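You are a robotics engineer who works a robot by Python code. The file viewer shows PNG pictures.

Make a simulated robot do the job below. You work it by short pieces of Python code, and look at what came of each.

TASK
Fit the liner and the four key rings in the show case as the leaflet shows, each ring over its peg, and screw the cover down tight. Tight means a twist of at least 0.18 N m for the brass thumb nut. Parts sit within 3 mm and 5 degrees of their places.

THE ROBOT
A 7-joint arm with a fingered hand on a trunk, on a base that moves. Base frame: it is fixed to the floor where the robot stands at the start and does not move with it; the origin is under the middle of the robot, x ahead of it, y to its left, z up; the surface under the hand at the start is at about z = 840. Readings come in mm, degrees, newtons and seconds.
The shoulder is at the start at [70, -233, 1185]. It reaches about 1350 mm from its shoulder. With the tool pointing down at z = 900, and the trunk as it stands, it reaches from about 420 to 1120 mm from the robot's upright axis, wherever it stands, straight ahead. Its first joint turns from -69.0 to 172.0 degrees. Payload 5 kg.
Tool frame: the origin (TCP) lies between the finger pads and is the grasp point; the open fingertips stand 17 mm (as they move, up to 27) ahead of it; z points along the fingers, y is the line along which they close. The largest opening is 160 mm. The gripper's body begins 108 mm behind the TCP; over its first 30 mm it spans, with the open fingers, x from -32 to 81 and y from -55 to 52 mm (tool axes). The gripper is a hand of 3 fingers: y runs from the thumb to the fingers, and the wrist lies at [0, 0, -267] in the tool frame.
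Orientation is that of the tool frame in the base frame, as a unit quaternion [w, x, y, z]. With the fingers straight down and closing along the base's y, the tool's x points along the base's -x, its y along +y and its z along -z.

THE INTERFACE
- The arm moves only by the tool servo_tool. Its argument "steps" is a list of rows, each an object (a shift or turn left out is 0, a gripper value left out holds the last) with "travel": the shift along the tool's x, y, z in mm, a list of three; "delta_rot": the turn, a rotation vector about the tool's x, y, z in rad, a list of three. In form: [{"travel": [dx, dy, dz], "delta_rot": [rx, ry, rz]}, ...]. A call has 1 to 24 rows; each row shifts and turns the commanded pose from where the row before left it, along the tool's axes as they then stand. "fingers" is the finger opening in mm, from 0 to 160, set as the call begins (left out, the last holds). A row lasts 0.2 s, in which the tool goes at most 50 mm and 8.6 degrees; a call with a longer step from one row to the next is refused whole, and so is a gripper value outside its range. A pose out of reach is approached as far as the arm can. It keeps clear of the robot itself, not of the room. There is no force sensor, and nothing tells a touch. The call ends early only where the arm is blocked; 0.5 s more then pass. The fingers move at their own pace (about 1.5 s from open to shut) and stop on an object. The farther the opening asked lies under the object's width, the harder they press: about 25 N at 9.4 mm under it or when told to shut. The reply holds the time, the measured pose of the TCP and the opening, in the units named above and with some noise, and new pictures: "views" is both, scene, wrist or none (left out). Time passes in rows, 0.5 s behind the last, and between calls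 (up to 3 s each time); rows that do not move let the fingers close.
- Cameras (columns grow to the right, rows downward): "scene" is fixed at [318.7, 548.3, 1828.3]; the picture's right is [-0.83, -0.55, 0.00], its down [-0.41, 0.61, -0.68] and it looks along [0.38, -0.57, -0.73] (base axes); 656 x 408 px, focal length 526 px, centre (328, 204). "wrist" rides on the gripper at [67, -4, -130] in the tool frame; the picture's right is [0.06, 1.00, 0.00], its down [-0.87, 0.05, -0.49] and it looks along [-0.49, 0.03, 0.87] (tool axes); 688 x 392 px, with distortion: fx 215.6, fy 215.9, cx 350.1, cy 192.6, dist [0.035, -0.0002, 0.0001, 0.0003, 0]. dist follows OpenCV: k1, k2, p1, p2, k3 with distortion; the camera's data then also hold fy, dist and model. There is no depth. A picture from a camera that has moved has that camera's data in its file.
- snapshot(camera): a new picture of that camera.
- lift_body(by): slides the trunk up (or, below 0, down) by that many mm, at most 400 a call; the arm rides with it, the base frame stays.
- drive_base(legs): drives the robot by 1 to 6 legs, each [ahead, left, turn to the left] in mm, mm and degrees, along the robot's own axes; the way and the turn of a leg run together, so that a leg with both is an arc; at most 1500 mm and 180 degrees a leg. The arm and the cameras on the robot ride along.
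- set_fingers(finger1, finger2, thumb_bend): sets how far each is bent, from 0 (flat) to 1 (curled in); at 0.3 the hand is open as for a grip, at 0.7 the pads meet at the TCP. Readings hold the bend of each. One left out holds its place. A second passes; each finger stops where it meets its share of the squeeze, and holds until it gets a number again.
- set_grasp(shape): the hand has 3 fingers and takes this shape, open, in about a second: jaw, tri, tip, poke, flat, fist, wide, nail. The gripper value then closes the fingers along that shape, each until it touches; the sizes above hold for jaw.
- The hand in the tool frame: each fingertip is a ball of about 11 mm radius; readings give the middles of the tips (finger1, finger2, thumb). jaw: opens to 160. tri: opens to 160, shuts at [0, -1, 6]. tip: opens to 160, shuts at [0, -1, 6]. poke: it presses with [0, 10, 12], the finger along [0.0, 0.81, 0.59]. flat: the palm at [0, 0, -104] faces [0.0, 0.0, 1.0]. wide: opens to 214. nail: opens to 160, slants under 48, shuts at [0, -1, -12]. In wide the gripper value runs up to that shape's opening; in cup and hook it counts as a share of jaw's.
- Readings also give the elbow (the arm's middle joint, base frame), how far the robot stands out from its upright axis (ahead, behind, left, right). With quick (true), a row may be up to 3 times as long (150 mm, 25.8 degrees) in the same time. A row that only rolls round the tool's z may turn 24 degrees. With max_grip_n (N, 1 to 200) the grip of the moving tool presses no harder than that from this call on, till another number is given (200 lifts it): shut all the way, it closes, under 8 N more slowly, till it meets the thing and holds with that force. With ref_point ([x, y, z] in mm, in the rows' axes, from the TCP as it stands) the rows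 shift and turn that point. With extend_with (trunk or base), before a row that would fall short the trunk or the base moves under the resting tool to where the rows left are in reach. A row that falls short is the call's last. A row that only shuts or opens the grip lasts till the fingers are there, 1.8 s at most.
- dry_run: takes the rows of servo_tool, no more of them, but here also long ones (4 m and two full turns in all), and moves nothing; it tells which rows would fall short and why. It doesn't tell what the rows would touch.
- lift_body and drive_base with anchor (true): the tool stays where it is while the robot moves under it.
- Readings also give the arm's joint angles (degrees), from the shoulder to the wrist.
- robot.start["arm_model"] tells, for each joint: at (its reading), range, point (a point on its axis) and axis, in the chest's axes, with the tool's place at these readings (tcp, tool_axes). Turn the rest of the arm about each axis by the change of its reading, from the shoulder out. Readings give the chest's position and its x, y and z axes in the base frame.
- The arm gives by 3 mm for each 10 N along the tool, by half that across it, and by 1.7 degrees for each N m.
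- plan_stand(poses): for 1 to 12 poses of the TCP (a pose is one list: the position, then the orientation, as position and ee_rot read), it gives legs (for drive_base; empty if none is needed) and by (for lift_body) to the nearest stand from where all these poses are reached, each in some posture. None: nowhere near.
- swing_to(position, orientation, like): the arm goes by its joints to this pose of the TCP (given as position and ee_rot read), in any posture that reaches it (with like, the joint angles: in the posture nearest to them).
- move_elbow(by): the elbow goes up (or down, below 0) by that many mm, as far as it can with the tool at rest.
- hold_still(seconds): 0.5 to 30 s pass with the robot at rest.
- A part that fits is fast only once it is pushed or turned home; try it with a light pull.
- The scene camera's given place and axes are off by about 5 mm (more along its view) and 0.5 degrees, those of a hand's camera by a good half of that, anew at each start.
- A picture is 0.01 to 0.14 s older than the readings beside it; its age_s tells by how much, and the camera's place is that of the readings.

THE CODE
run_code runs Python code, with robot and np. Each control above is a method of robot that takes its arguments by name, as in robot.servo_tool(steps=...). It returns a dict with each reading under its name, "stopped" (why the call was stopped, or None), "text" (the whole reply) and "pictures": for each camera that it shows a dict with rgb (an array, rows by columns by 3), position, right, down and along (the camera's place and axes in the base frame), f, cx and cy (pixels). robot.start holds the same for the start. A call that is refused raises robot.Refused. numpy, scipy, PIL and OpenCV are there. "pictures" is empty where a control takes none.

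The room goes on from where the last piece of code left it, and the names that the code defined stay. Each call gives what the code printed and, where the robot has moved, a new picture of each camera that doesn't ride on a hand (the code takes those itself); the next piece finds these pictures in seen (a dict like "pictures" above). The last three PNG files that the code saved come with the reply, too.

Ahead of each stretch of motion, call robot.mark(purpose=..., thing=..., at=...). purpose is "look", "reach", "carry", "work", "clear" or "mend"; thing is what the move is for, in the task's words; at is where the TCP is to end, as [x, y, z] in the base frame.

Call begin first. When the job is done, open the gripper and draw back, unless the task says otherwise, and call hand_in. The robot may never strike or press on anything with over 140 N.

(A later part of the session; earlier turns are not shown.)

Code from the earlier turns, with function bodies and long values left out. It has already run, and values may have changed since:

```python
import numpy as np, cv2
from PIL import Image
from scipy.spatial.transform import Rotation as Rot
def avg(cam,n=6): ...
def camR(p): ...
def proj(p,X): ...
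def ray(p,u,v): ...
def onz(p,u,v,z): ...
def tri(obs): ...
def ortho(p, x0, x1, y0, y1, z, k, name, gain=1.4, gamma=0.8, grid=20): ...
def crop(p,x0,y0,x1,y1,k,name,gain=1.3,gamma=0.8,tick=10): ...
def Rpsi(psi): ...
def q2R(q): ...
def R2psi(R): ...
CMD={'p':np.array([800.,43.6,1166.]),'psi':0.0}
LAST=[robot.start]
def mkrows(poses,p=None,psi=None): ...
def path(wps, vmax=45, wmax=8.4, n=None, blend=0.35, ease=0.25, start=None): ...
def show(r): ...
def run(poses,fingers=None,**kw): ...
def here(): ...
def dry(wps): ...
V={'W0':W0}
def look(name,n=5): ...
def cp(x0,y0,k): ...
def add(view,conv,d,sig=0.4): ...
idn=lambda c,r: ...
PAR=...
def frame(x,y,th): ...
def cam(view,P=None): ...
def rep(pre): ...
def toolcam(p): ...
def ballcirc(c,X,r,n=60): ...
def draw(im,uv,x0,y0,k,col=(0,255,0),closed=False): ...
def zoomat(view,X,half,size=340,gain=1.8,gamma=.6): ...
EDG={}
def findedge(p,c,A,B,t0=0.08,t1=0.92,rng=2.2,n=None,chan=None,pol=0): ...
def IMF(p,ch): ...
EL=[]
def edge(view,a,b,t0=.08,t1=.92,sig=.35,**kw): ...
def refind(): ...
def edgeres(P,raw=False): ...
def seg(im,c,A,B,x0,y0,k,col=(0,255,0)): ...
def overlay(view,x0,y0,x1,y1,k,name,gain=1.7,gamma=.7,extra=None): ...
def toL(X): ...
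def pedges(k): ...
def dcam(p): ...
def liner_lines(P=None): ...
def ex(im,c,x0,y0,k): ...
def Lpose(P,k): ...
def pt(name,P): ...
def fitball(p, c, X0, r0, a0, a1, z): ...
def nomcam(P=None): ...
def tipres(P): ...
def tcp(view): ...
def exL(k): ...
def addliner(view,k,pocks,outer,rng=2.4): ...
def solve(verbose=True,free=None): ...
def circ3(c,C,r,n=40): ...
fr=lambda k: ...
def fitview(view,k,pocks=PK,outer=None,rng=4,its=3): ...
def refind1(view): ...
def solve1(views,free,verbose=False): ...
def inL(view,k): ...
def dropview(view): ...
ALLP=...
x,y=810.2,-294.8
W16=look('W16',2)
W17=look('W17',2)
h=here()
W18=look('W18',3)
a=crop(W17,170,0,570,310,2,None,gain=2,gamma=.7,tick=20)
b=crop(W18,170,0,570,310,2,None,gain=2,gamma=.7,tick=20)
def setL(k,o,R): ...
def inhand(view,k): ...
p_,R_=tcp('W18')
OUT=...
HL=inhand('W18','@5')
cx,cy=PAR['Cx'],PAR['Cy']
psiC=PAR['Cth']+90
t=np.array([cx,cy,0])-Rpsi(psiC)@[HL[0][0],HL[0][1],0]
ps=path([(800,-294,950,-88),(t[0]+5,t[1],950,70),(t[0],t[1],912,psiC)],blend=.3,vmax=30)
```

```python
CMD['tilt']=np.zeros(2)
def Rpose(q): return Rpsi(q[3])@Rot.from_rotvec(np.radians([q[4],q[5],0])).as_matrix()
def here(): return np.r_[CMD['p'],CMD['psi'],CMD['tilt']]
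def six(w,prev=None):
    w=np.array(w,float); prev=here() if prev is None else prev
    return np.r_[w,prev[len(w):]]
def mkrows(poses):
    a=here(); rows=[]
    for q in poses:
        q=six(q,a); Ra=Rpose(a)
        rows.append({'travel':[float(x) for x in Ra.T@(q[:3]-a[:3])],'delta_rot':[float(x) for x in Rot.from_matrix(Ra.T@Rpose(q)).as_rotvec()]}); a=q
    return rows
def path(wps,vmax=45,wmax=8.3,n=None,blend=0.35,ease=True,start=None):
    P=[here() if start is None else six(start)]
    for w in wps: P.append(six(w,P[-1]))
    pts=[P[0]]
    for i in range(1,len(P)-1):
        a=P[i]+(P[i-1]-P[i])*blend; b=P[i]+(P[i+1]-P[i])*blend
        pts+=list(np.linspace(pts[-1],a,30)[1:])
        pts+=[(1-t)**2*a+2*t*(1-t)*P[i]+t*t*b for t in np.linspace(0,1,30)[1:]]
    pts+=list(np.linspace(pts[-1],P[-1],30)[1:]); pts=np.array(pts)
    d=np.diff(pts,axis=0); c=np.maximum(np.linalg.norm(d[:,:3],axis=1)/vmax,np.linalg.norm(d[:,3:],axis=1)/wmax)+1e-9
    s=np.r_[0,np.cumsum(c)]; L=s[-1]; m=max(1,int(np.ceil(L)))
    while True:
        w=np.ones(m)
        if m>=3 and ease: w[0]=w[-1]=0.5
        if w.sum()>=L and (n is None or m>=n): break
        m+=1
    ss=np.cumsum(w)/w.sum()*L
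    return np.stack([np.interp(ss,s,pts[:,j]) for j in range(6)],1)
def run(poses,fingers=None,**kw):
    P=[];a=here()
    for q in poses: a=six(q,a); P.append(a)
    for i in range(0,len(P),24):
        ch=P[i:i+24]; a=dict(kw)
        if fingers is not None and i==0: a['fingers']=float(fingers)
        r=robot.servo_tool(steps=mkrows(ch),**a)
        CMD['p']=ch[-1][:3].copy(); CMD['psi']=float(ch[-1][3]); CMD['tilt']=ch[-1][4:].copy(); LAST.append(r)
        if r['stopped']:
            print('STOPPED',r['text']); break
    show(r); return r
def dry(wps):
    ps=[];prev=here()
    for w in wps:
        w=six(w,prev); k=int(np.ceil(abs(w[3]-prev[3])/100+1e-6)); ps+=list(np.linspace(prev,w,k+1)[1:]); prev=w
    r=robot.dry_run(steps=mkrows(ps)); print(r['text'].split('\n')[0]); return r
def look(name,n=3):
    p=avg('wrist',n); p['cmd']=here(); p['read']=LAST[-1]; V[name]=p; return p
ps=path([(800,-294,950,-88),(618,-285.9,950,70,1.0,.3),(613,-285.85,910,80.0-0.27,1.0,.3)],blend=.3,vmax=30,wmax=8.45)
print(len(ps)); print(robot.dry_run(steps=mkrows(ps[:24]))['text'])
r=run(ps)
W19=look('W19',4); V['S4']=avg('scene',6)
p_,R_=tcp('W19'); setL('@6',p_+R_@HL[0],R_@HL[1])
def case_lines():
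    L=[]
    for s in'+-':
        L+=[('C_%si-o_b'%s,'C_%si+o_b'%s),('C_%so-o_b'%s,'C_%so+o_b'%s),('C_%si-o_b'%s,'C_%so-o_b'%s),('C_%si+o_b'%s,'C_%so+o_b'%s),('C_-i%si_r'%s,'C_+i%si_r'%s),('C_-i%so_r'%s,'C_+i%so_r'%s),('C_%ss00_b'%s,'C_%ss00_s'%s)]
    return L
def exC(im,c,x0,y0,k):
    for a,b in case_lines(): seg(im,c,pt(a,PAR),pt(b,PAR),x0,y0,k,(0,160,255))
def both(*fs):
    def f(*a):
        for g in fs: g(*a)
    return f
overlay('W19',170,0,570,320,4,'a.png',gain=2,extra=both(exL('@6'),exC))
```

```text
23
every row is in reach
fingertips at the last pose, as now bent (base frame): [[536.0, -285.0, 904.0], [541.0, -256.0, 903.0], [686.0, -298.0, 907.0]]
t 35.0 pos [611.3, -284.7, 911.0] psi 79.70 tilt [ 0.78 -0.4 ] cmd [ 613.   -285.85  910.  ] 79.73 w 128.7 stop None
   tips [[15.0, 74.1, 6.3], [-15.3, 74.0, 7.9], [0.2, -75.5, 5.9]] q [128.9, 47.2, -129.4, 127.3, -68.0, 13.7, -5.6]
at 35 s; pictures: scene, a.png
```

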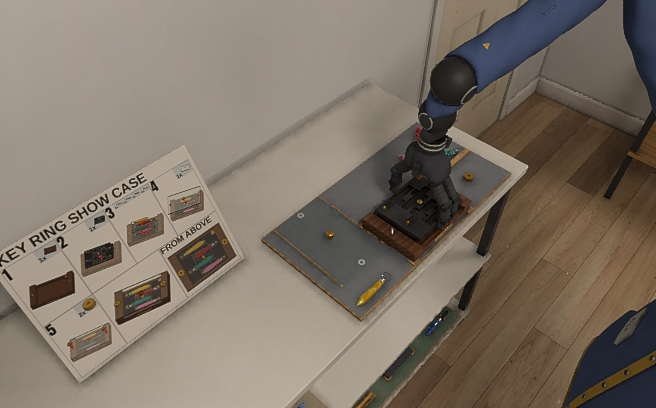

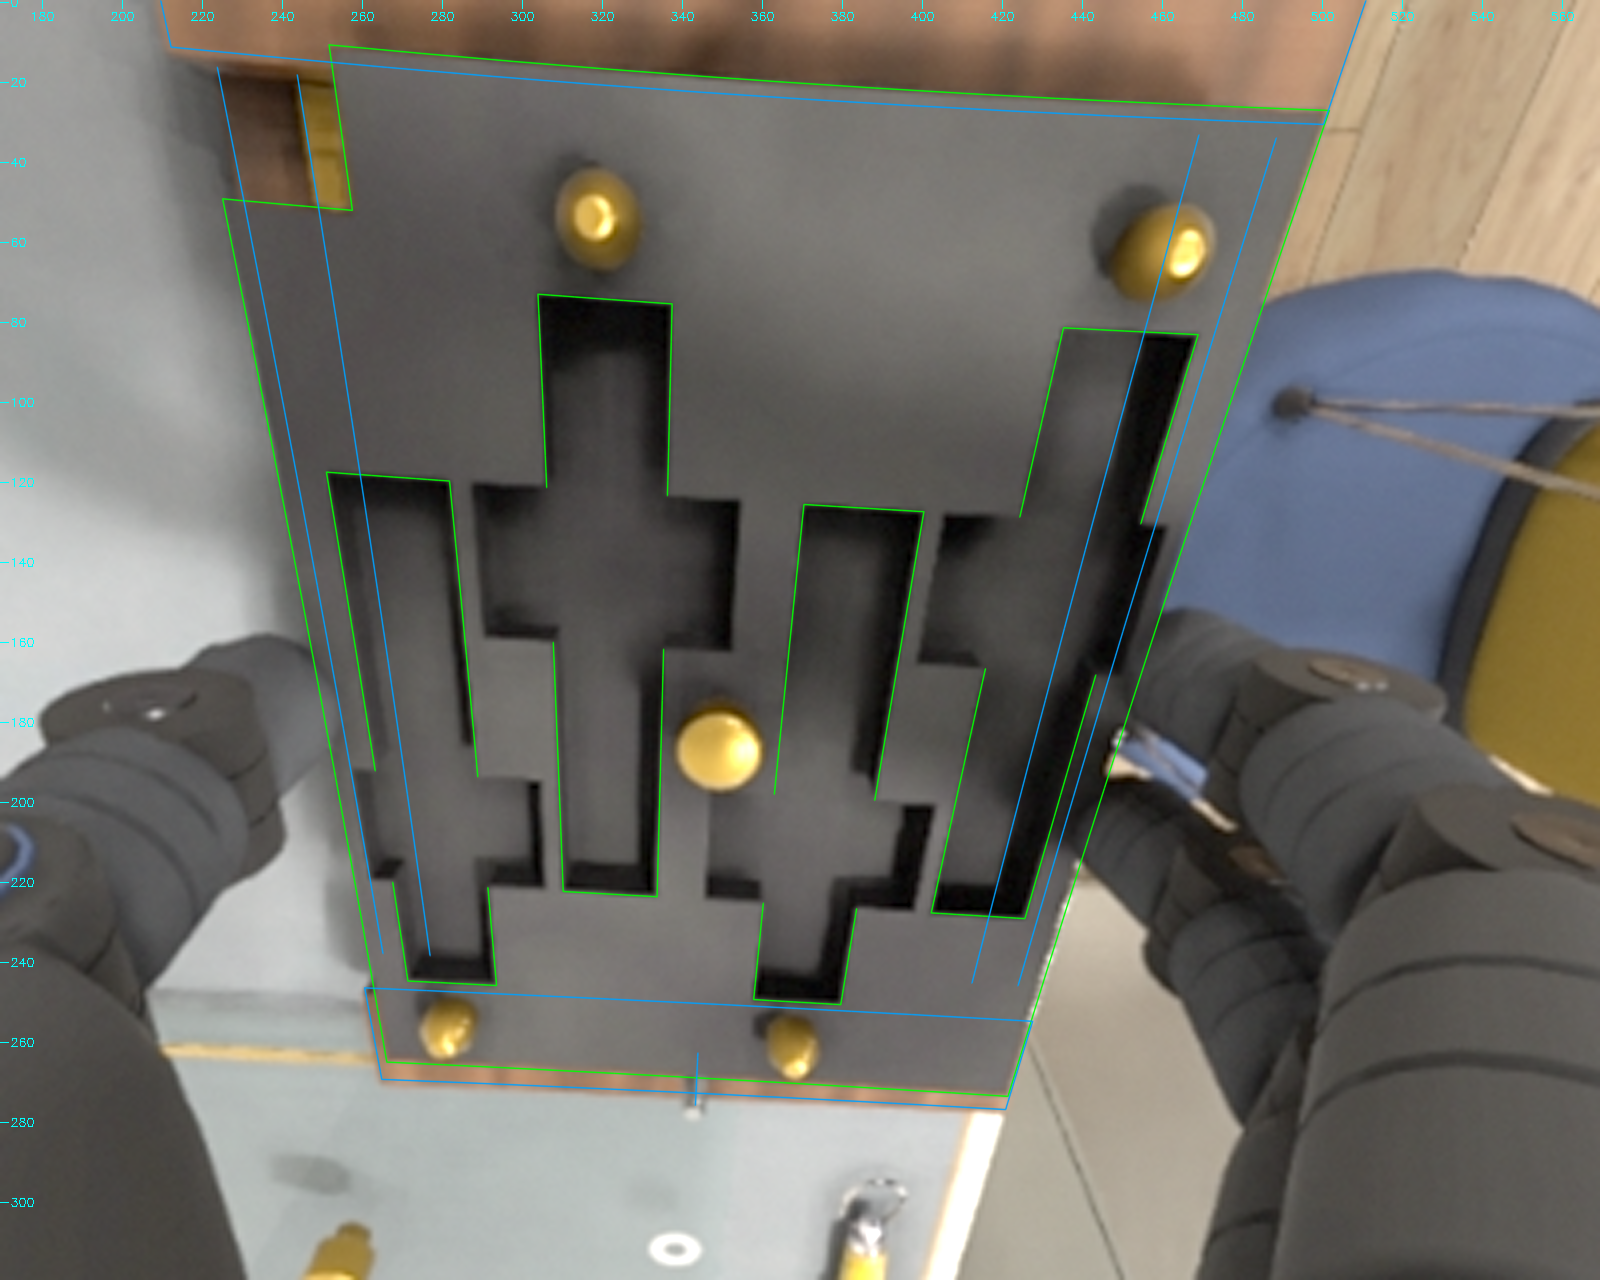

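```python
def Cframe():
    o,u,v=frame(PAR['Cx'],PAR['Cy'],PAR['Cth']); return o,np.array([u,v,[0,0,1.]]).T
def relLC(k):
    o,R=Lpose(PAR,k); c,Rc=Cframe()
    print('liner in case: a,b,z',Rc.T@(o-c),'yaw %.2f ta %.2f tb %.2f'%((PAR['Lth'+k]-PAR['Cth']+180)%360-180,PAR['Lta'+k],PAR['Ltb'+k]))
def resid(view):
    for v,a,b,e in edgeres(PAR,True):
        if v==view and (a[0]=='C' or abs(e.mean())>.2 or e.std()>.2): print('  ',a,b,len(e),'%.2f %.2f'%(e.mean(),e.std()))
PKC={'Y':['tip','head'],'R':['head','h-','tip','s-'],'T':['head','h-'],'P':['head','h-','tip','s-']}
OUTC=[('L_n1','L_FL',.05,.95),('L_n1','L_ni',.3,.9),('L_FR','L_NR',.1,.9),('L_n2','L_NR',.03,.35),('L_FL','L_FR',.03,.35)]
addliner('W19','@6',PKC,OUTC,rng=1.6)
CE=[('C_+i+o_b','C_+i-o_b',.015,.09),('C_+i+o_b','C_+o+o_b',.02,.15),('C_+i-o_b','C_+o-o_b',.08,.33),('C_+i+o_r','C_-i+o_r',.02,.08),('C_+i+i_r','C_-i+i_r',.02,.07),('C_-o+o_b','C_-o-o_b',.06,.44),('C_-o+o_b','C_-o-o_b',.56,.92),('C_-i+o_b','C_-o+o_b',.1,.6)]
for a,b,t0,t1 in CE: edge('W19',a,b,t0,t1,rng=2.5)
for it in range(3): refind1('W19'); solve1('W19',lambda k:k.endswith('@6') or k.startswith('W19'),True)
rep('W19'); relLC('@6'); resid('W19'); h=inhand('W19','@6'); print(h[0],np.degrees(Rot.from_matrix(h[1]@np.diag([1,-1,-1.])).as_rotvec()))
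overlay('W19',195,0,295,70,9,'a.png',gain=2.2); overlay('W19',245,225,445,295,7,'b.png',gain=2); overlay('S4',355,165,480,270,10,'c.png',gain=2,extra=both(exL('@6'),exC))
```

```text
cost 12.9 n 151
cost 12.0 n 150
cost 12.3 n 150
W19_0=0.19(0.3)  W19_1=-1.03(0.2)  W19_2=0.25(0.1)  W19_3=-0.03(0.1)  W19_4=-0.04(0.1)  W19_5=0.01(0.1)
liner in case: a,b,z [ -0.8   -0.72 903.75] yaw -0.15 ta 0.03 tb -0.50
   L_:La1:-Lb1-Lhw@6 L_:La1:-Lb1+Lhw@6 4 -0.29 0.24
   L_n1@6 L_FL@6 14 -0.26 0.15
   L_FR@6 L_NR@6 14 -0.11 0.45
   C_+i+o_b C_+i-o_b 4 -0.01 0.07
   C_+i+o_b C_+o+o_b 2 -0.04 0.05
   C_+i-o_b C_+o-o_b 3 -0.01 0.08
   C_+i+o_r C_-i+o_r 3 -0.37 0.45
   C_+i+i_r C_-i+i_r 3 0.13 0.05
   C_-o+o_b C_-o-o_b 11 -0.03 0.14
   C_-o+o_b C_-o-o_b 11 0.02 0.13
   C_-i+o_b C_-o+o_b 2 -0.04 0.05
[ 0.98 -1.16  7.17] [-1.26 -0.27 -0.27]
at 35 s; pictures: a.png, b.png, c.png
```

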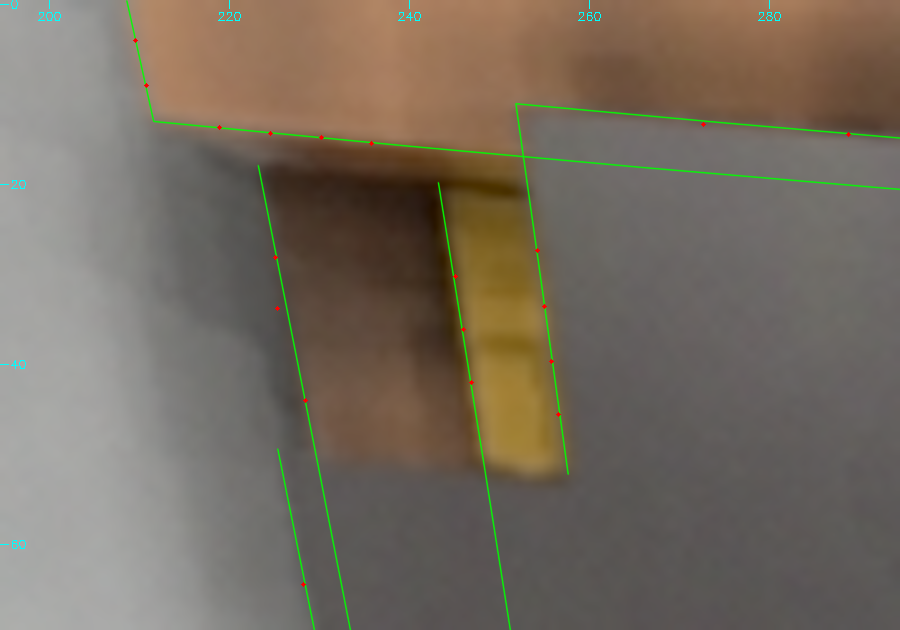

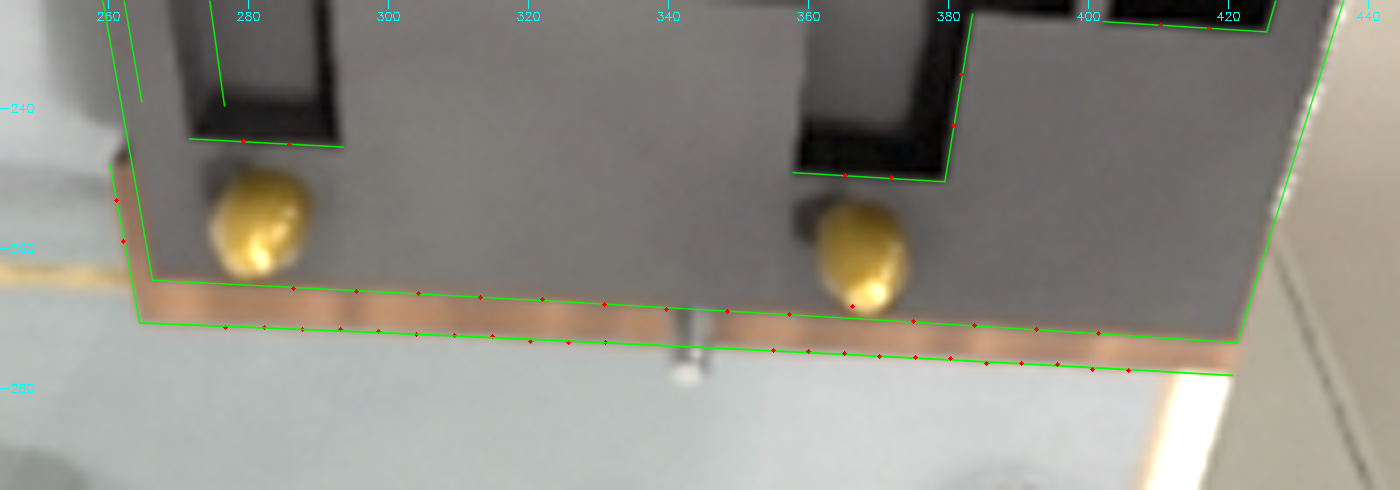

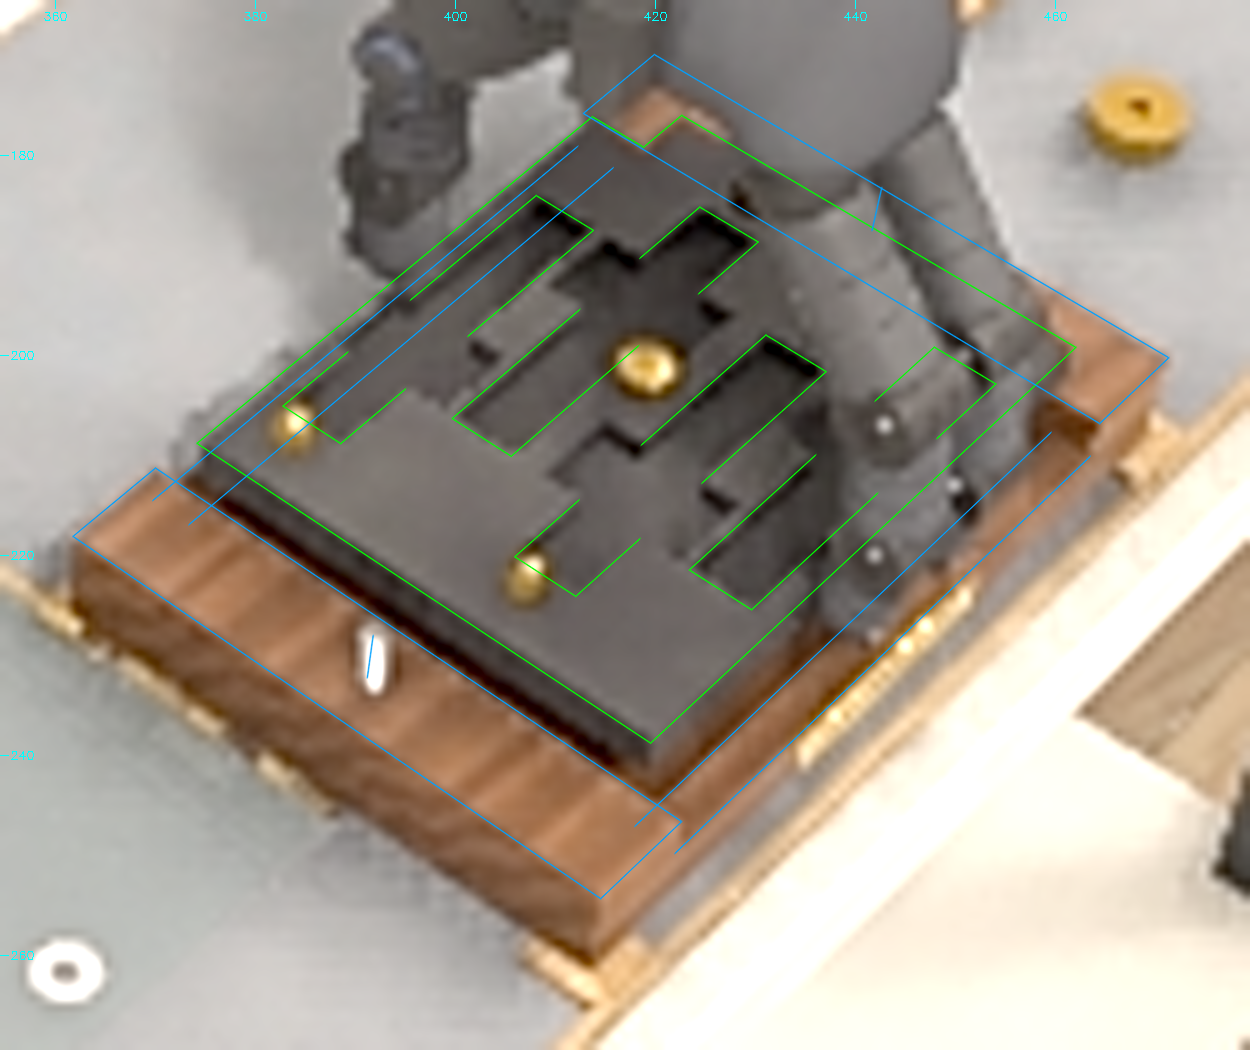

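```python
def shiftC(da=0,db=0,dz=0,dpsi=0,drx=0,dry=0):
    c,Rc=Cframe(); return here()+np.r_[Rc@[da,db,dz],dpsi,drx,dry]
def measureL(view,k,CE,PKC=PKC,OUTC=OUTC,rng=2.2,n=3):
    global HL
    look(view,n); p_,R_=tcp(view); setL(k,p_+R_@HL[0],R_@HL[1])
    addliner(view,k,PKC,OUTC,rng=1.8)
    for a,b,t0,t1 in CE: edge(view,a,b,t0,t1,rng=rng)
    for it in range(3): refind1(view); solve1(view,lambda kk:kk.endswith(k) or kk.startswith(view+'_'))
    rep(view+'_'); relLC(k); resid(view); HL=inhand(view,k); print('in hand',HL[0],np.degrees(Rot.from_matrix(HL[1]@np.diag([1,-1,-1.])).as_rotvec()),'tcp off',tcp(view)[0]-CMD['p'])
HL=inhand('W19','@6')
r=run(path([shiftC(.8,.72,-6.5,.15,.45)],n=2))
OUTC=[('L_n1','L_FL',.05,.95),('L_n1','L_ni',.3,.9),('L_FR','L_NR',.3,.8),('L_n2','L_NR',.03,.35),('L_FL','L_FR',.03,.35)]
CE=[('C_+i+o_b','C_+i-o_b',.015,.09),('C_+i+o_b','C_+o+o_b',.02,.15),('C_+i-o_b','C_+o-o_b',.05,.28),('C_+i+i_r','C_-i+i_r',.02,.07),('C_-o+o_b','C_-o-o_b',.06,.44),('C_-o+o_b','C_-o-o_b',.56,.92),('C_-i+o_b','C_-o+o_b',.1,.8),('C_-i-o_b','C_-o-o_b',.3,.85)]
measureL('W20','@7',CE,OUTC=OUTC,rng=3)
overlay('W20',170,0,570,320,4,'a.png',gain=2)
```

```text
t 35.7 pos [613.9, -286.1, 905.0] psi 79.45 tilt [ 1.42 -0.46] cmd [ 613.57 -286.76  903.5 ] 79.88 w 128.7 stop None
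   tips [[15.0, 74.1, 6.3], [-15.3, 74.0, 7.9], [0.2, -75.5, 5.9]] q [128.4, 47.4, -129.5, 127.5, -67.7, 12.4, -5.5]
W20_0=-0.77(0.4)  W20_1=-2.39(0.3)  W20_2=1.98(0.1)  W20_3=0.43(0.1)  W20_4=-0.04(0.1)  W20_5=0.25(0.1)
liner in case: a,b,z [  0.39   1.68 897.12] yaw -0.10 ta -0.50 tb 0.27
   L_:La1:-Lb1-Lhw@7 L_:La1:-Lb1+Lhw@7 4 -0.32 0.25
   L_n1@7 L_FL@7 14 -0.24 0.13
   L_FR@7 L_NR@7 13 -0.07 0.50
   C_+i+o_b C_+i-o_b 4 -0.07 0.11
   C_+i+o_b C_+o+o_b 2 -0.24 0.05
   C_+i-o_b C_+o-o_b 3 -0.17 0.05
   C_+i+i_r C_-i+i_r 3 -0.24 0.05
   C_-o+o_b C_-o-o_b 12 0.04 0.12
   C_-o+o_b C_-o-o_b 11 0.20 0.14
   C_-i+o_b C_-o+o_b 3 -0.31 0.08
   C_-i-o_b C_-o-o_b 2 1.35 1.55
in hand [ 0.98 -1.19  7.2 ] [-1.26 -0.31 -0.26] tcp off [0.66 0.24 0.78]
at 36 s; pictures: scene, a.png
```

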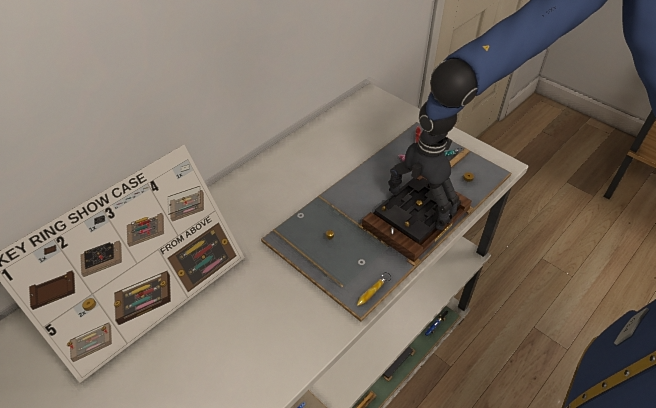

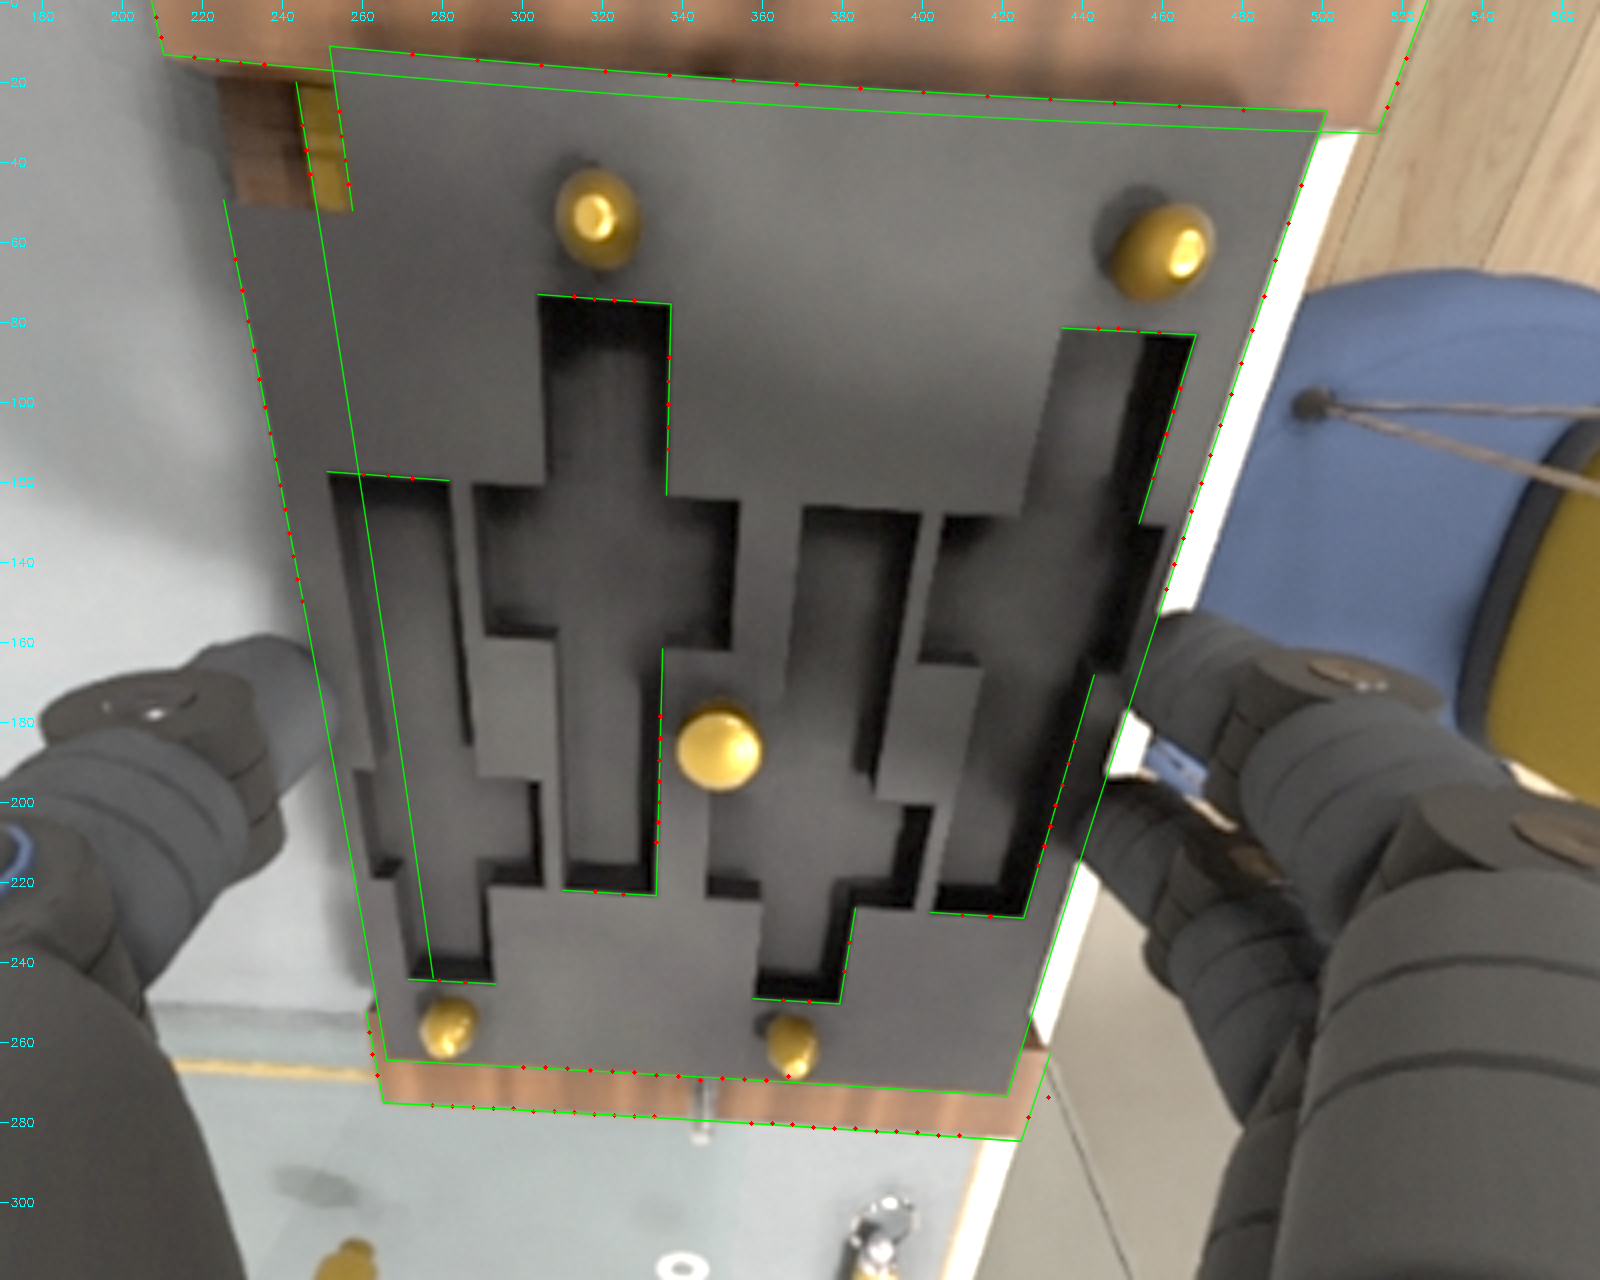

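```python
print([r['pictures']['wrist']['position'] for r in V['W20']['rs']], V['W19']['position'])
CE=[('C_+i+o_b','C_+i-o_b',.015,.09),('C_+i-o_b','C_+i+o_b',.008,.035),('C_+i+o_b','C_+o+o_b',.02,.15),('C_+i-o_b','C_+o-o_b',.05,.3),('C_+i+i_r','C_-i+i_r',.02,.07),('C_-o+o_b','C_-o-o_b',.06,.44),('C_-o+o_b','C_-o-o_b',.56,.92),('C_-i+o_b','C_-o+o_b',.1,.8),('C_-i-o_b','C_-o-o_b',.15,.7)]
OUTC=[('L_n1','L_FL',.05,.95),('L_n1','L_ni',.3,.9),('L_FR','L_NR',.42,.8),('L_n2','L_NR',.03,.35),('L_FL','L_FR',.03,.35)]
dropview('W20')
measureL('W21','@7',CE,OUTC=OUTC,rng=3.5,n=4); print(V['W21']['position'])
overlay('W21',195,0,295,70,9,'a.png',gain=2.2); overlay('W21',245,225,445,295,7,'b.png',gain=2); overlay('W21',460,0,560,70,9,'c.png',gain=1.6)
```

```text
[array([ 602. , -351.7, 1037. ]), array([ 602. , -351.7, 1037. ]), array([ 602. , -351.7, 1037. ])] [ 602.8 -349.8 1042. ]
W21_0=-0.72(0.4)  W21_1=-2.55(0.2)  W21_2=1.94(0.1)  W21_3=0.47(0.1)  W21_4=-0.05(0.1)  W21_5=0.29(0.1)
liner in case: a,b,z [  0.46   1.58 897.13] yaw -0.05 ta -0.55 tb 0.29
   L_:La1:-Lb1-Lhw@7 L_:La1:-Lb1+Lhw@7 4 -0.32 0.19
   L_n1@7 L_FL@7 14 -0.24 0.13
   L_n1@7 L_ni@7 4 0.04 0.23
   C_+i+o_b C_+i-o_b 4 -0.07 0.05
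   C_+i-o_b C_+i+o_b 2 -0.22 0.50
   C_+i+o_b C_+o+o_b 2 -0.22 0.00
   C_+i-o_b C_+o-o_b 4 -0.14 0.08
   C_+i+i_r C_-i+i_r 3 -0.19 0.00
   C_-o+o_b C_-o-o_b 12 -0.02 0.15
   C_-o+o_b C_-o-o_b 11 0.18 0.13
   C_-i+o_b C_-o+o_b 3 -0.22 0.05
   C_-i-o_b C_-o-o_b 2 -0.08 0.10
in hand [ 0.98 -1.17  7.18] [-1.25 -0.33 -0.27] tcp off [0.56 0.18 0.78]
[ 602.  -351.7 1037. ]
at 36 s; pictures: a.png, b.png, c.png
```

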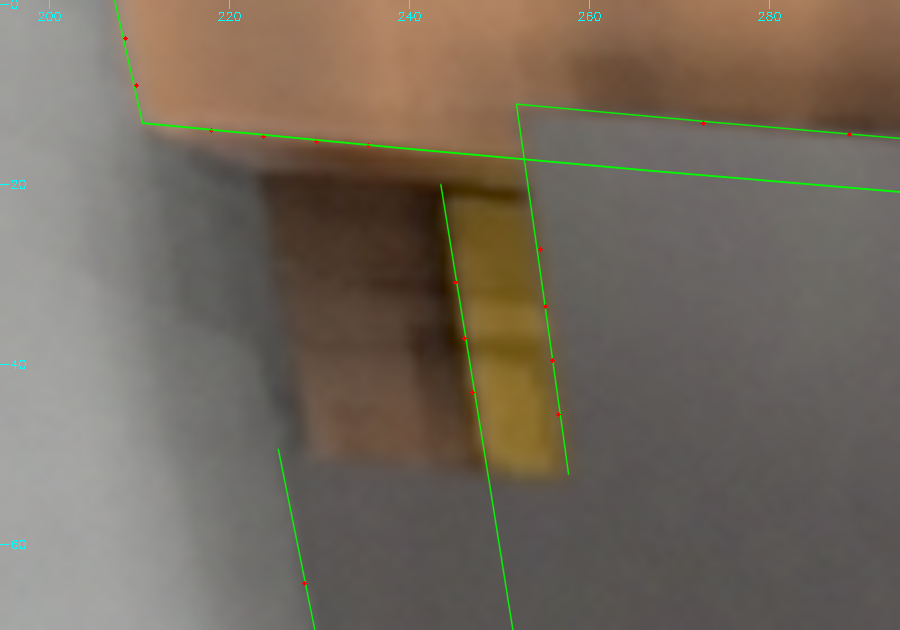

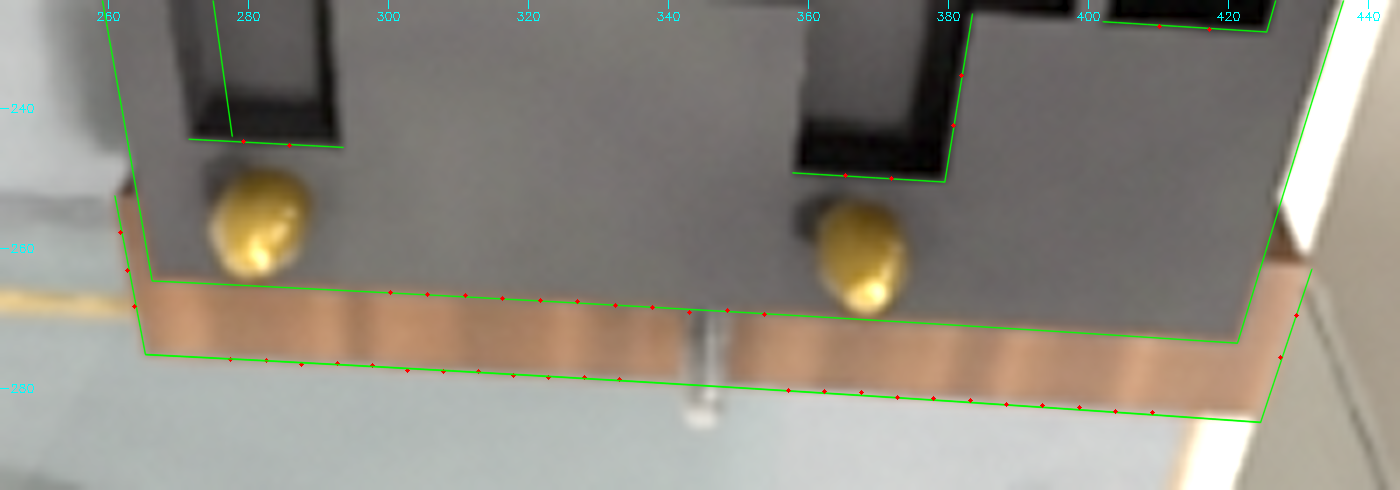

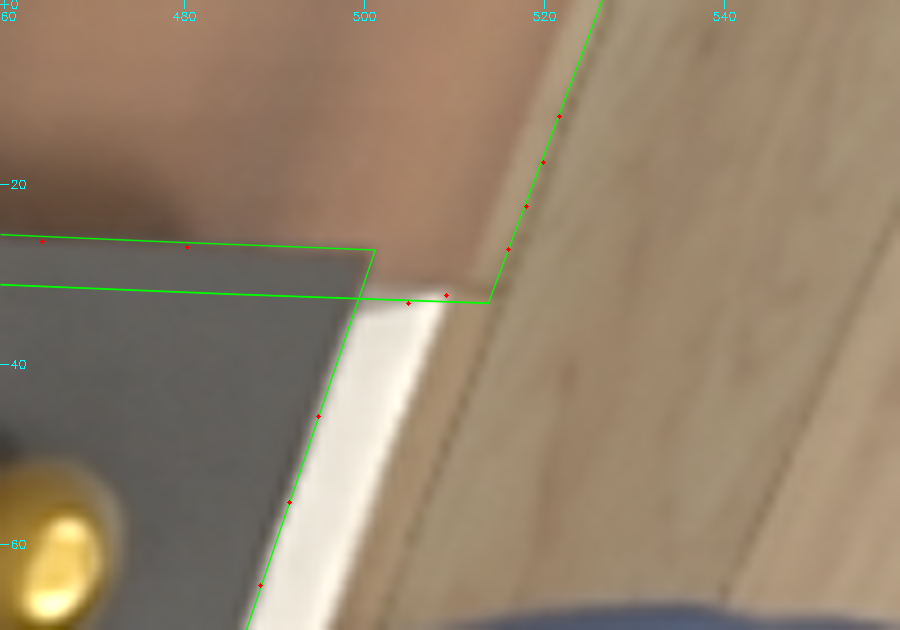

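```python
add('W21',cp(460,0,9),{'C_+i-o_b':(463,280)},.5); add('W21',cp(245,225,7),{'C_-i-o_b':(1309,259),'C_-o-o_b':(1257,415),'C_-o+o_b':(147,354)},.6); add('W21',cp(195,0,9),{'C_+i+o_b':(146,124)},.5)
for j in [j for j in EDG if EDG[j][0]=='W21' and EDG[j][1][0]=='C']: EDG.pop(j)
fr=lambda kk:kk.endswith('@7') or kk.startswith('W21_')
solve1('W21',fr)
EL[:]=[e[:6]+({'rng':1.4},) if e[0]=='W21' else e for e in EL]
for it in range(2): refind1('W21'); solve1('W21',fr)
rep('W21'); relLC('@7'); resid('W21'); print(tcp('W21')[0]-CMD['p'])
overlay('W21',195,0,295,70,9,'a.png',gain=2.2); overlay('W21',245,225,445,295,7,'b.png',gain=2); overlay('W21',460,0,560,70,9,'c.png',gain=1.6)
```

```text
W21_0=-0.37(0.3)  W21_1=-0.47(0.2)  W21_2=1.52(0.1)  W21_3=-0.01(0.1)  W21_4=-0.05(0.1)  W21_5=0.11(0.1)
liner in case: a,b,z [ -0.02   1.17 897.95] yaw -0.22 ta -0.08 tb 0.21
   L_:La1:-Lb1-Lhw@7 L_:La1:-Lb1+Lhw@7 4 -0.33 0.19
   L_n1@7 L_FL@7 14 -0.25 0.14
   L_FR@7 L_NR@7 11 -0.02 0.20
   C_+i+o_b C_+i-o_b 4 0.02 0.08
   C_+i-o_b C_+i+o_b 1 0.43 0.00
   C_+i+o_b C_+o+o_b 2 0.02 0.00
   C_+i-o_b C_+o-o_b 4 -0.03 0.04
   C_+i+i_r C_-i+i_r 3 -0.01 0.00
   C_-o+o_b C_-o-o_b 12 -0.03 0.14
   C_-o+o_b C_-o-o_b 11 -0.06 0.13
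   C_-i+o_b C_-o+o_b 3 -0.05 0.05
   C_-i-o_b C_-o-o_b 2 0.09 0.10
[0.26 0.79 1.61]
at 36 s; pictures: a.png, b.png, c.png
```

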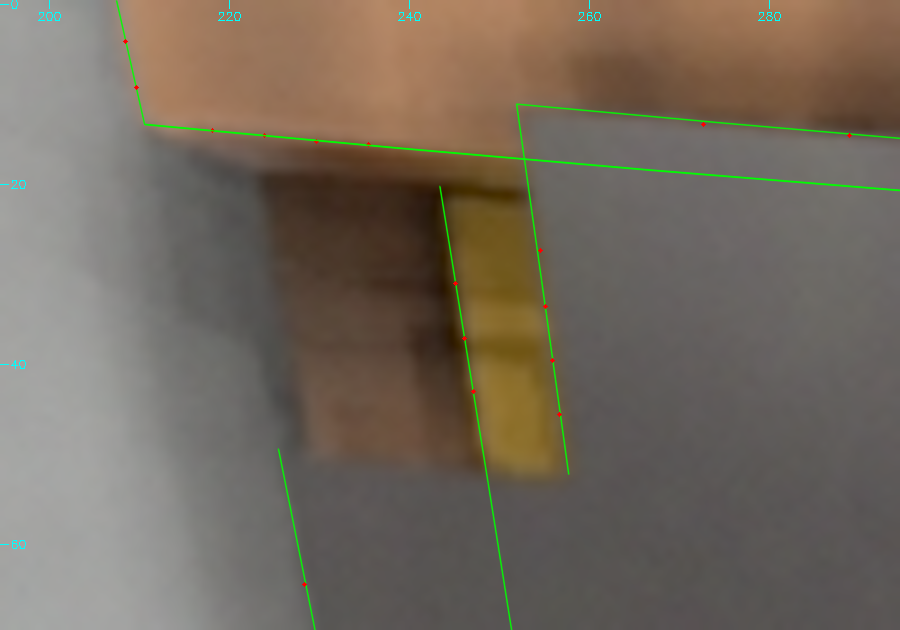

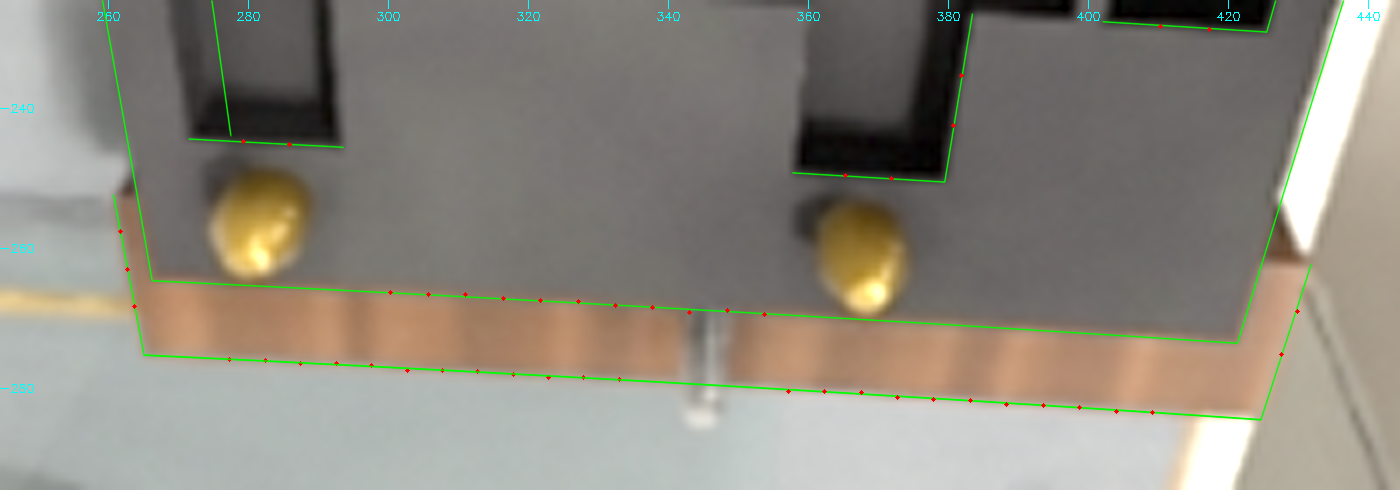

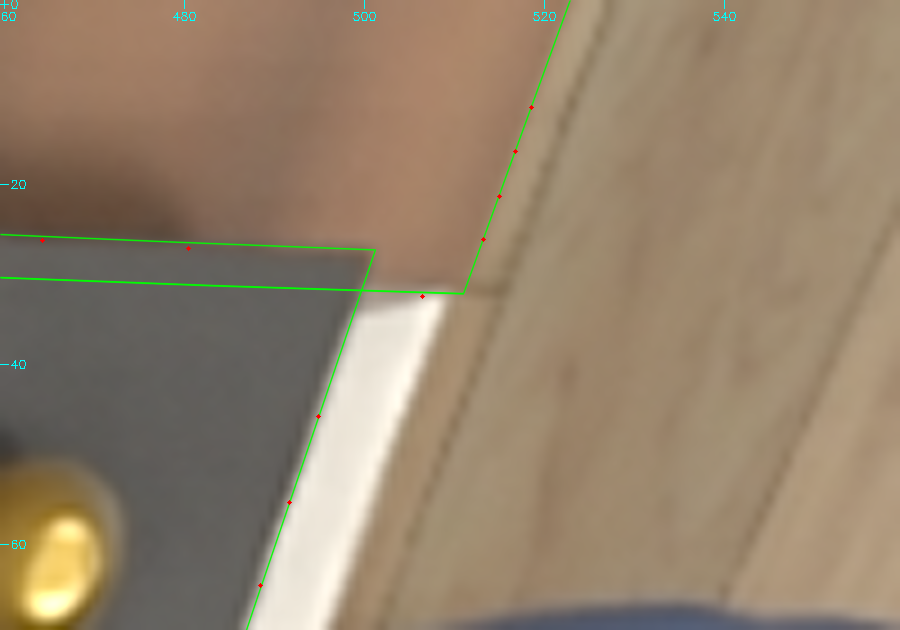

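```python
HL=inhand('W21','@7')
r=run([shiftC(0,-.9,-1.5,.25),shiftC(0,-1.0,-4.5,.25),shiftC(0,-1.0,-8,.25)])
CE=[('C_+i+o_b','C_+i-o_b',.015,.13),('C_+i-o_b','C_+i+o_b',.015,.05),('C_+i+o_b','C_+o+o_b',.02,.13),('C_+i-o_b','C_+o-o_b',.05,.25),('C_+i+i_r','C_-i+i_r',.02,.07),('C_-o+o_b','C_-o-o_b',.06,.44),('C_-o+o_b','C_-o-o_b',.56,.92),('C_-i+o_b','C_-o+o_b',.1,.8),('C_-i-o_b','C_-o-o_b',.15,.7)]
measureL('W22','@8',CE,OUTC=OUTC,rng=2.6)
overlay('W22',170,0,570,320,4,'a.png',gain=2)
```

```text
t 36.8 pos [612.4, -285.4, 897.4] psi 80.02 tilt [ 1.2  -0.19] cmd [ 612.59 -286.59  895.5 ] 80.13 w 128.5 stop None
   tips [[15.0, 74.1, 6.3], [-15.3, 74.0, 7.9], [0.2, -75.5, 5.9]] q [127.5, 47.6, -129.6, 127.6, -67.3, 11.6, -5.9]
W22_0=-0.84(0.4)  W22_1=0.67(0.2)  W22_2=1.17(0.1)  W22_3=0.09(0.1)  W22_4=-0.14(0.1)  W22_5=0.07(0.1)
liner in case: a,b,z [ -0.02  -0.34 889.95] yaw 0.41 ta -3.89 tb 0.04
   L_:La2:Lb1-Lhw@8 L_:La2:Lb1+Lhw@8 3 0.42 0.08
   L_:La1:Lb2-Lhw@8 L_:La1:Lb2+Lhw@8 3 0.59 0.17
   L_:La1:-Lb1-Lhw@8 L_:La1:-Lb1+Lhw@8 3 0.19 0.22
   L_n1@8 L_FL@8 14 1.07 0.33
   L_FR@8 L_NR@8 12 0.09 0.30
   L_n2@8 L_NR@8 14 0.24 0.07
   C_+i+o_b C_+i-o_b 7 0.19 0.08
   C_+i-o_b C_+i+o_b 2 1.69 0.61
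   C_+i+o_b C_+o+o_b 2 -0.06 0.20
   C_+i-o_b C_+o-o_b 3 0.06 0.14
   C_+i+i_r C_-i+i_r 3 -0.19 0.01
   C_-o+o_b C_-o-o_b 12 -0.01 0.15
   C_-o+o_b C_-o-o_b 11 0.03 0.09
   C_-i+o_b C_-o+o_b 3 0.24 0.09
   C_-i-o_b C_-o-o_b 2 0.42 0.10
in hand [ 1.23 -1.28  6.97] [-1.22 -3.88 -0.27] tcp off [-0.3   1.09  1.4 ]
at 37 s; pictures: scene, a.png
```

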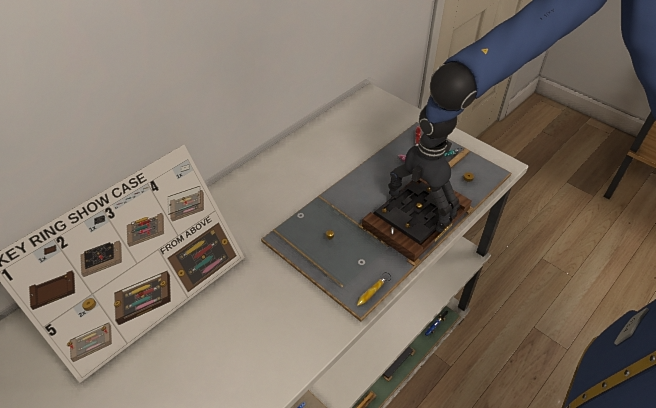

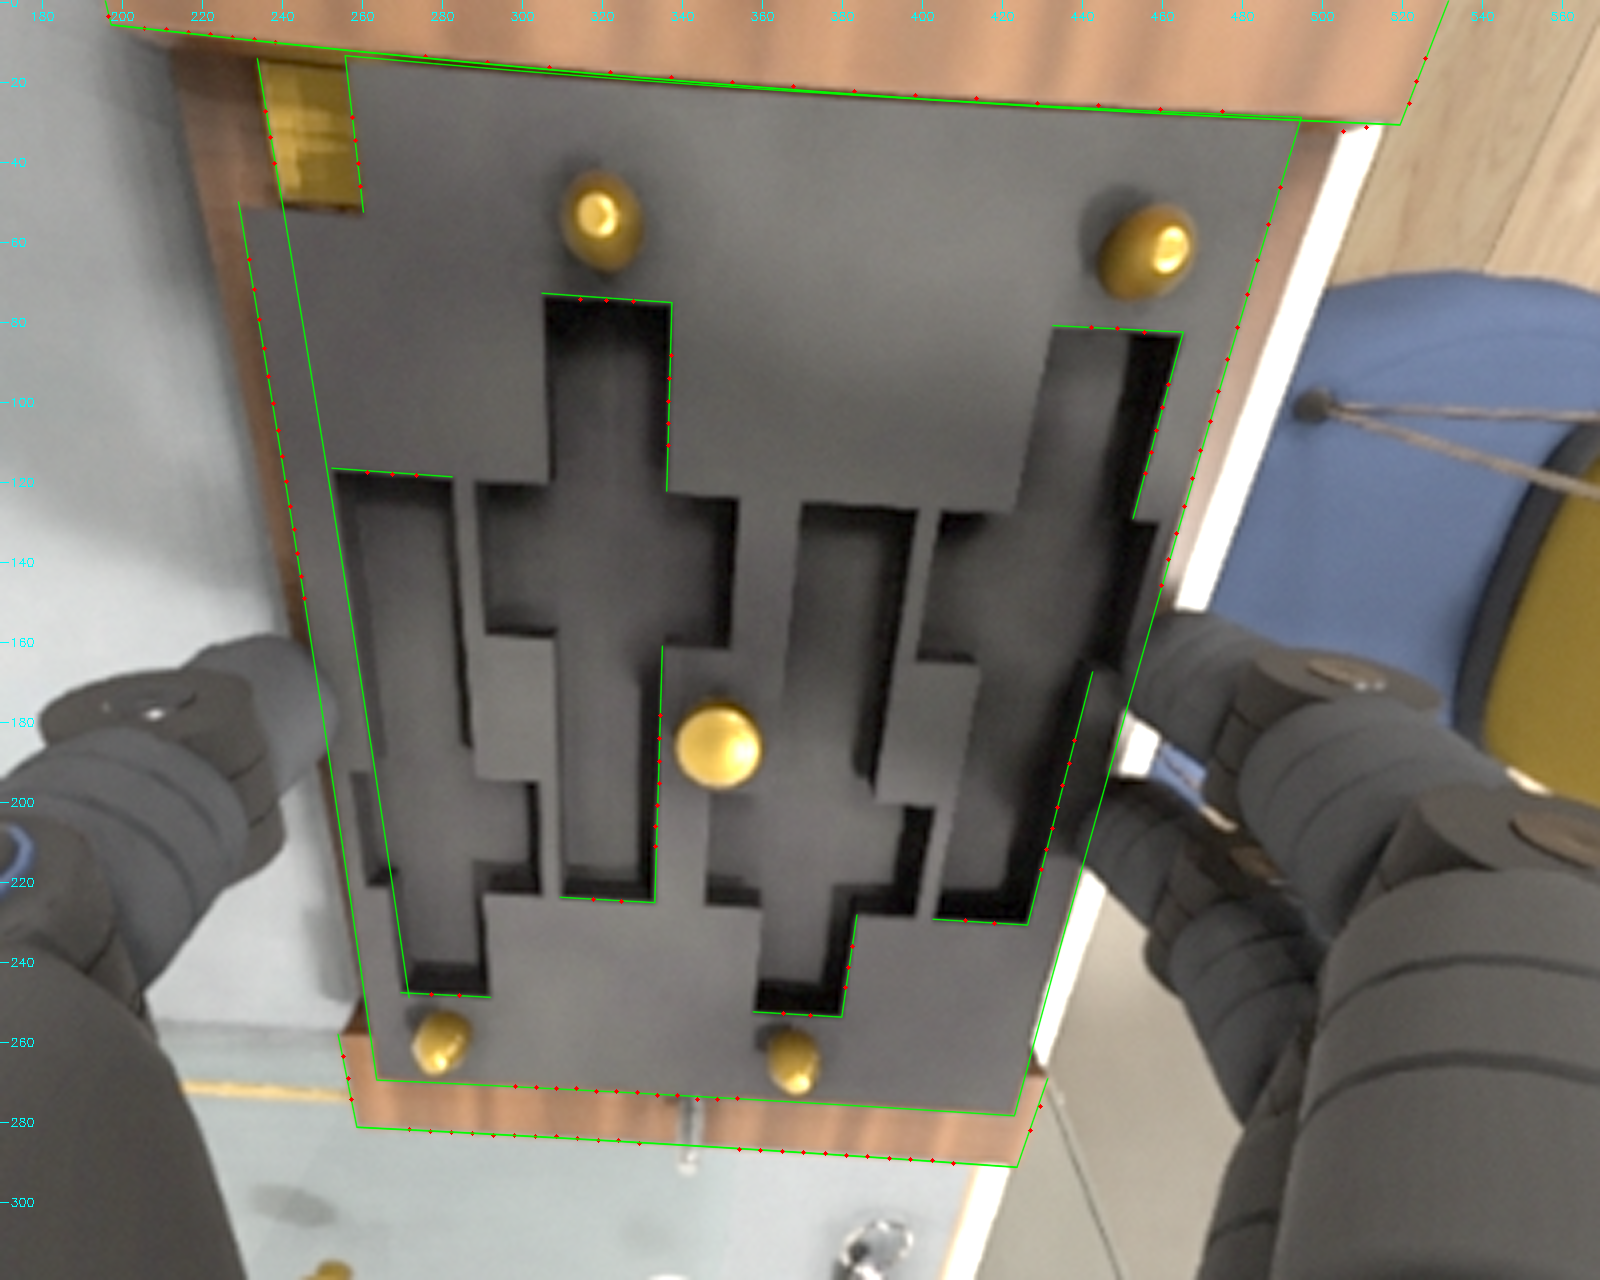

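```python
def dropedge(view,a,b):
    keep=[(j,e) for j,e in enumerate(EL) if not(e[0]==view and e[1]==a and e[2]==b)]; old=dict(EDG); EDG.clear(); EL[:]=[e for j,e in keep]
    for n,(j,e) in enumerate(keep):
        if j in old: EDG[n]=old[j]
dropedge('W22','L_n1@8','L_FL@8'); dropedge('W22','C_+i-o_b','C_+i+o_b')
fr=lambda kk:kk.endswith('@8') or kk.startswith('W22_')
for it in range(2): refind1('W22'); solve1('W22',fr)
rep('W22'); relLC('@8'); resid('W22')
def corners(k):
    o,R=Lpose(PAR,k); c,Rc=Cframe()
    for a,b in((85.05,-67.1),(85.05,51),(-85.05,-67.1),(-85.05,67.1)): print((a,b),'top',Rc.T@(o+R@[a,b,0]-c),'bot',Rc.T@(o+R@[a,b,-11.3]-c))
corners('@8')
overlay('W22',190,0,370,60,8,'a.png',gain=2.2); overlay('W22',360,0,540,60,8,'b.png',gain=2.2)
V['S5']=avg('scene',6); crop(V['S5'],355,185,440,265,14,'c.png',gain=2,gamma=.7)
```

```text
W22_0=-0.55(0.3)  W22_1=1.00(0.2)  W22_2=1.33(0.1)  W22_3=0.02(0.1)  W22_4=-0.01(0.1)  W22_5=0.03(0.1)
liner in case: a,b,z [ -0.47  -0.32 889.74] yaw 0.34 ta -3.83 tb 0.07
   L_:La1:-Lb1-Lhw@8 L_:La1:-Lb1+Lhw@8 3 -0.21 0.17
   L_FR@8 L_NR@8 12 0.11 0.28
   C_+i+o_b C_+i-o_b 7 0.01 0.08
   C_+i+o_b C_+o+o_b 2 -0.37 0.40
   C_+i-o_b C_+o-o_b 3 -0.03 0.14
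   C_+i+i_r C_-i+i_r 3 -0.12 0.00
   C_-o+o_b C_-o-o_b 12 -0.03 0.15
   C_-o+o_b C_-o-o_b 11 0.04 0.10
   C_-i+o_b C_-o+o_b 3 -0.03 0.12
   C_-i-o_b C_-o-o_b 2 0.02 0.10
(85.05, -67.1) top [ 84.78 -66.91 883.98] bot [ 84.03 -66.9  872.7 ]
(85.05, 51) top [ 84.09  51.18 884.13] bot [ 83.34  51.19 872.85]
(-85.05, -67.1) top [-84.93 -67.92 895.33] bot [-85.69 -67.91 884.06]
(-85.05, 67.1) top [-85.72  66.27 895.5 ] bot [-86.48  66.28 884.22]
at 37 s; pictures: a.png, b.png, c.png
```

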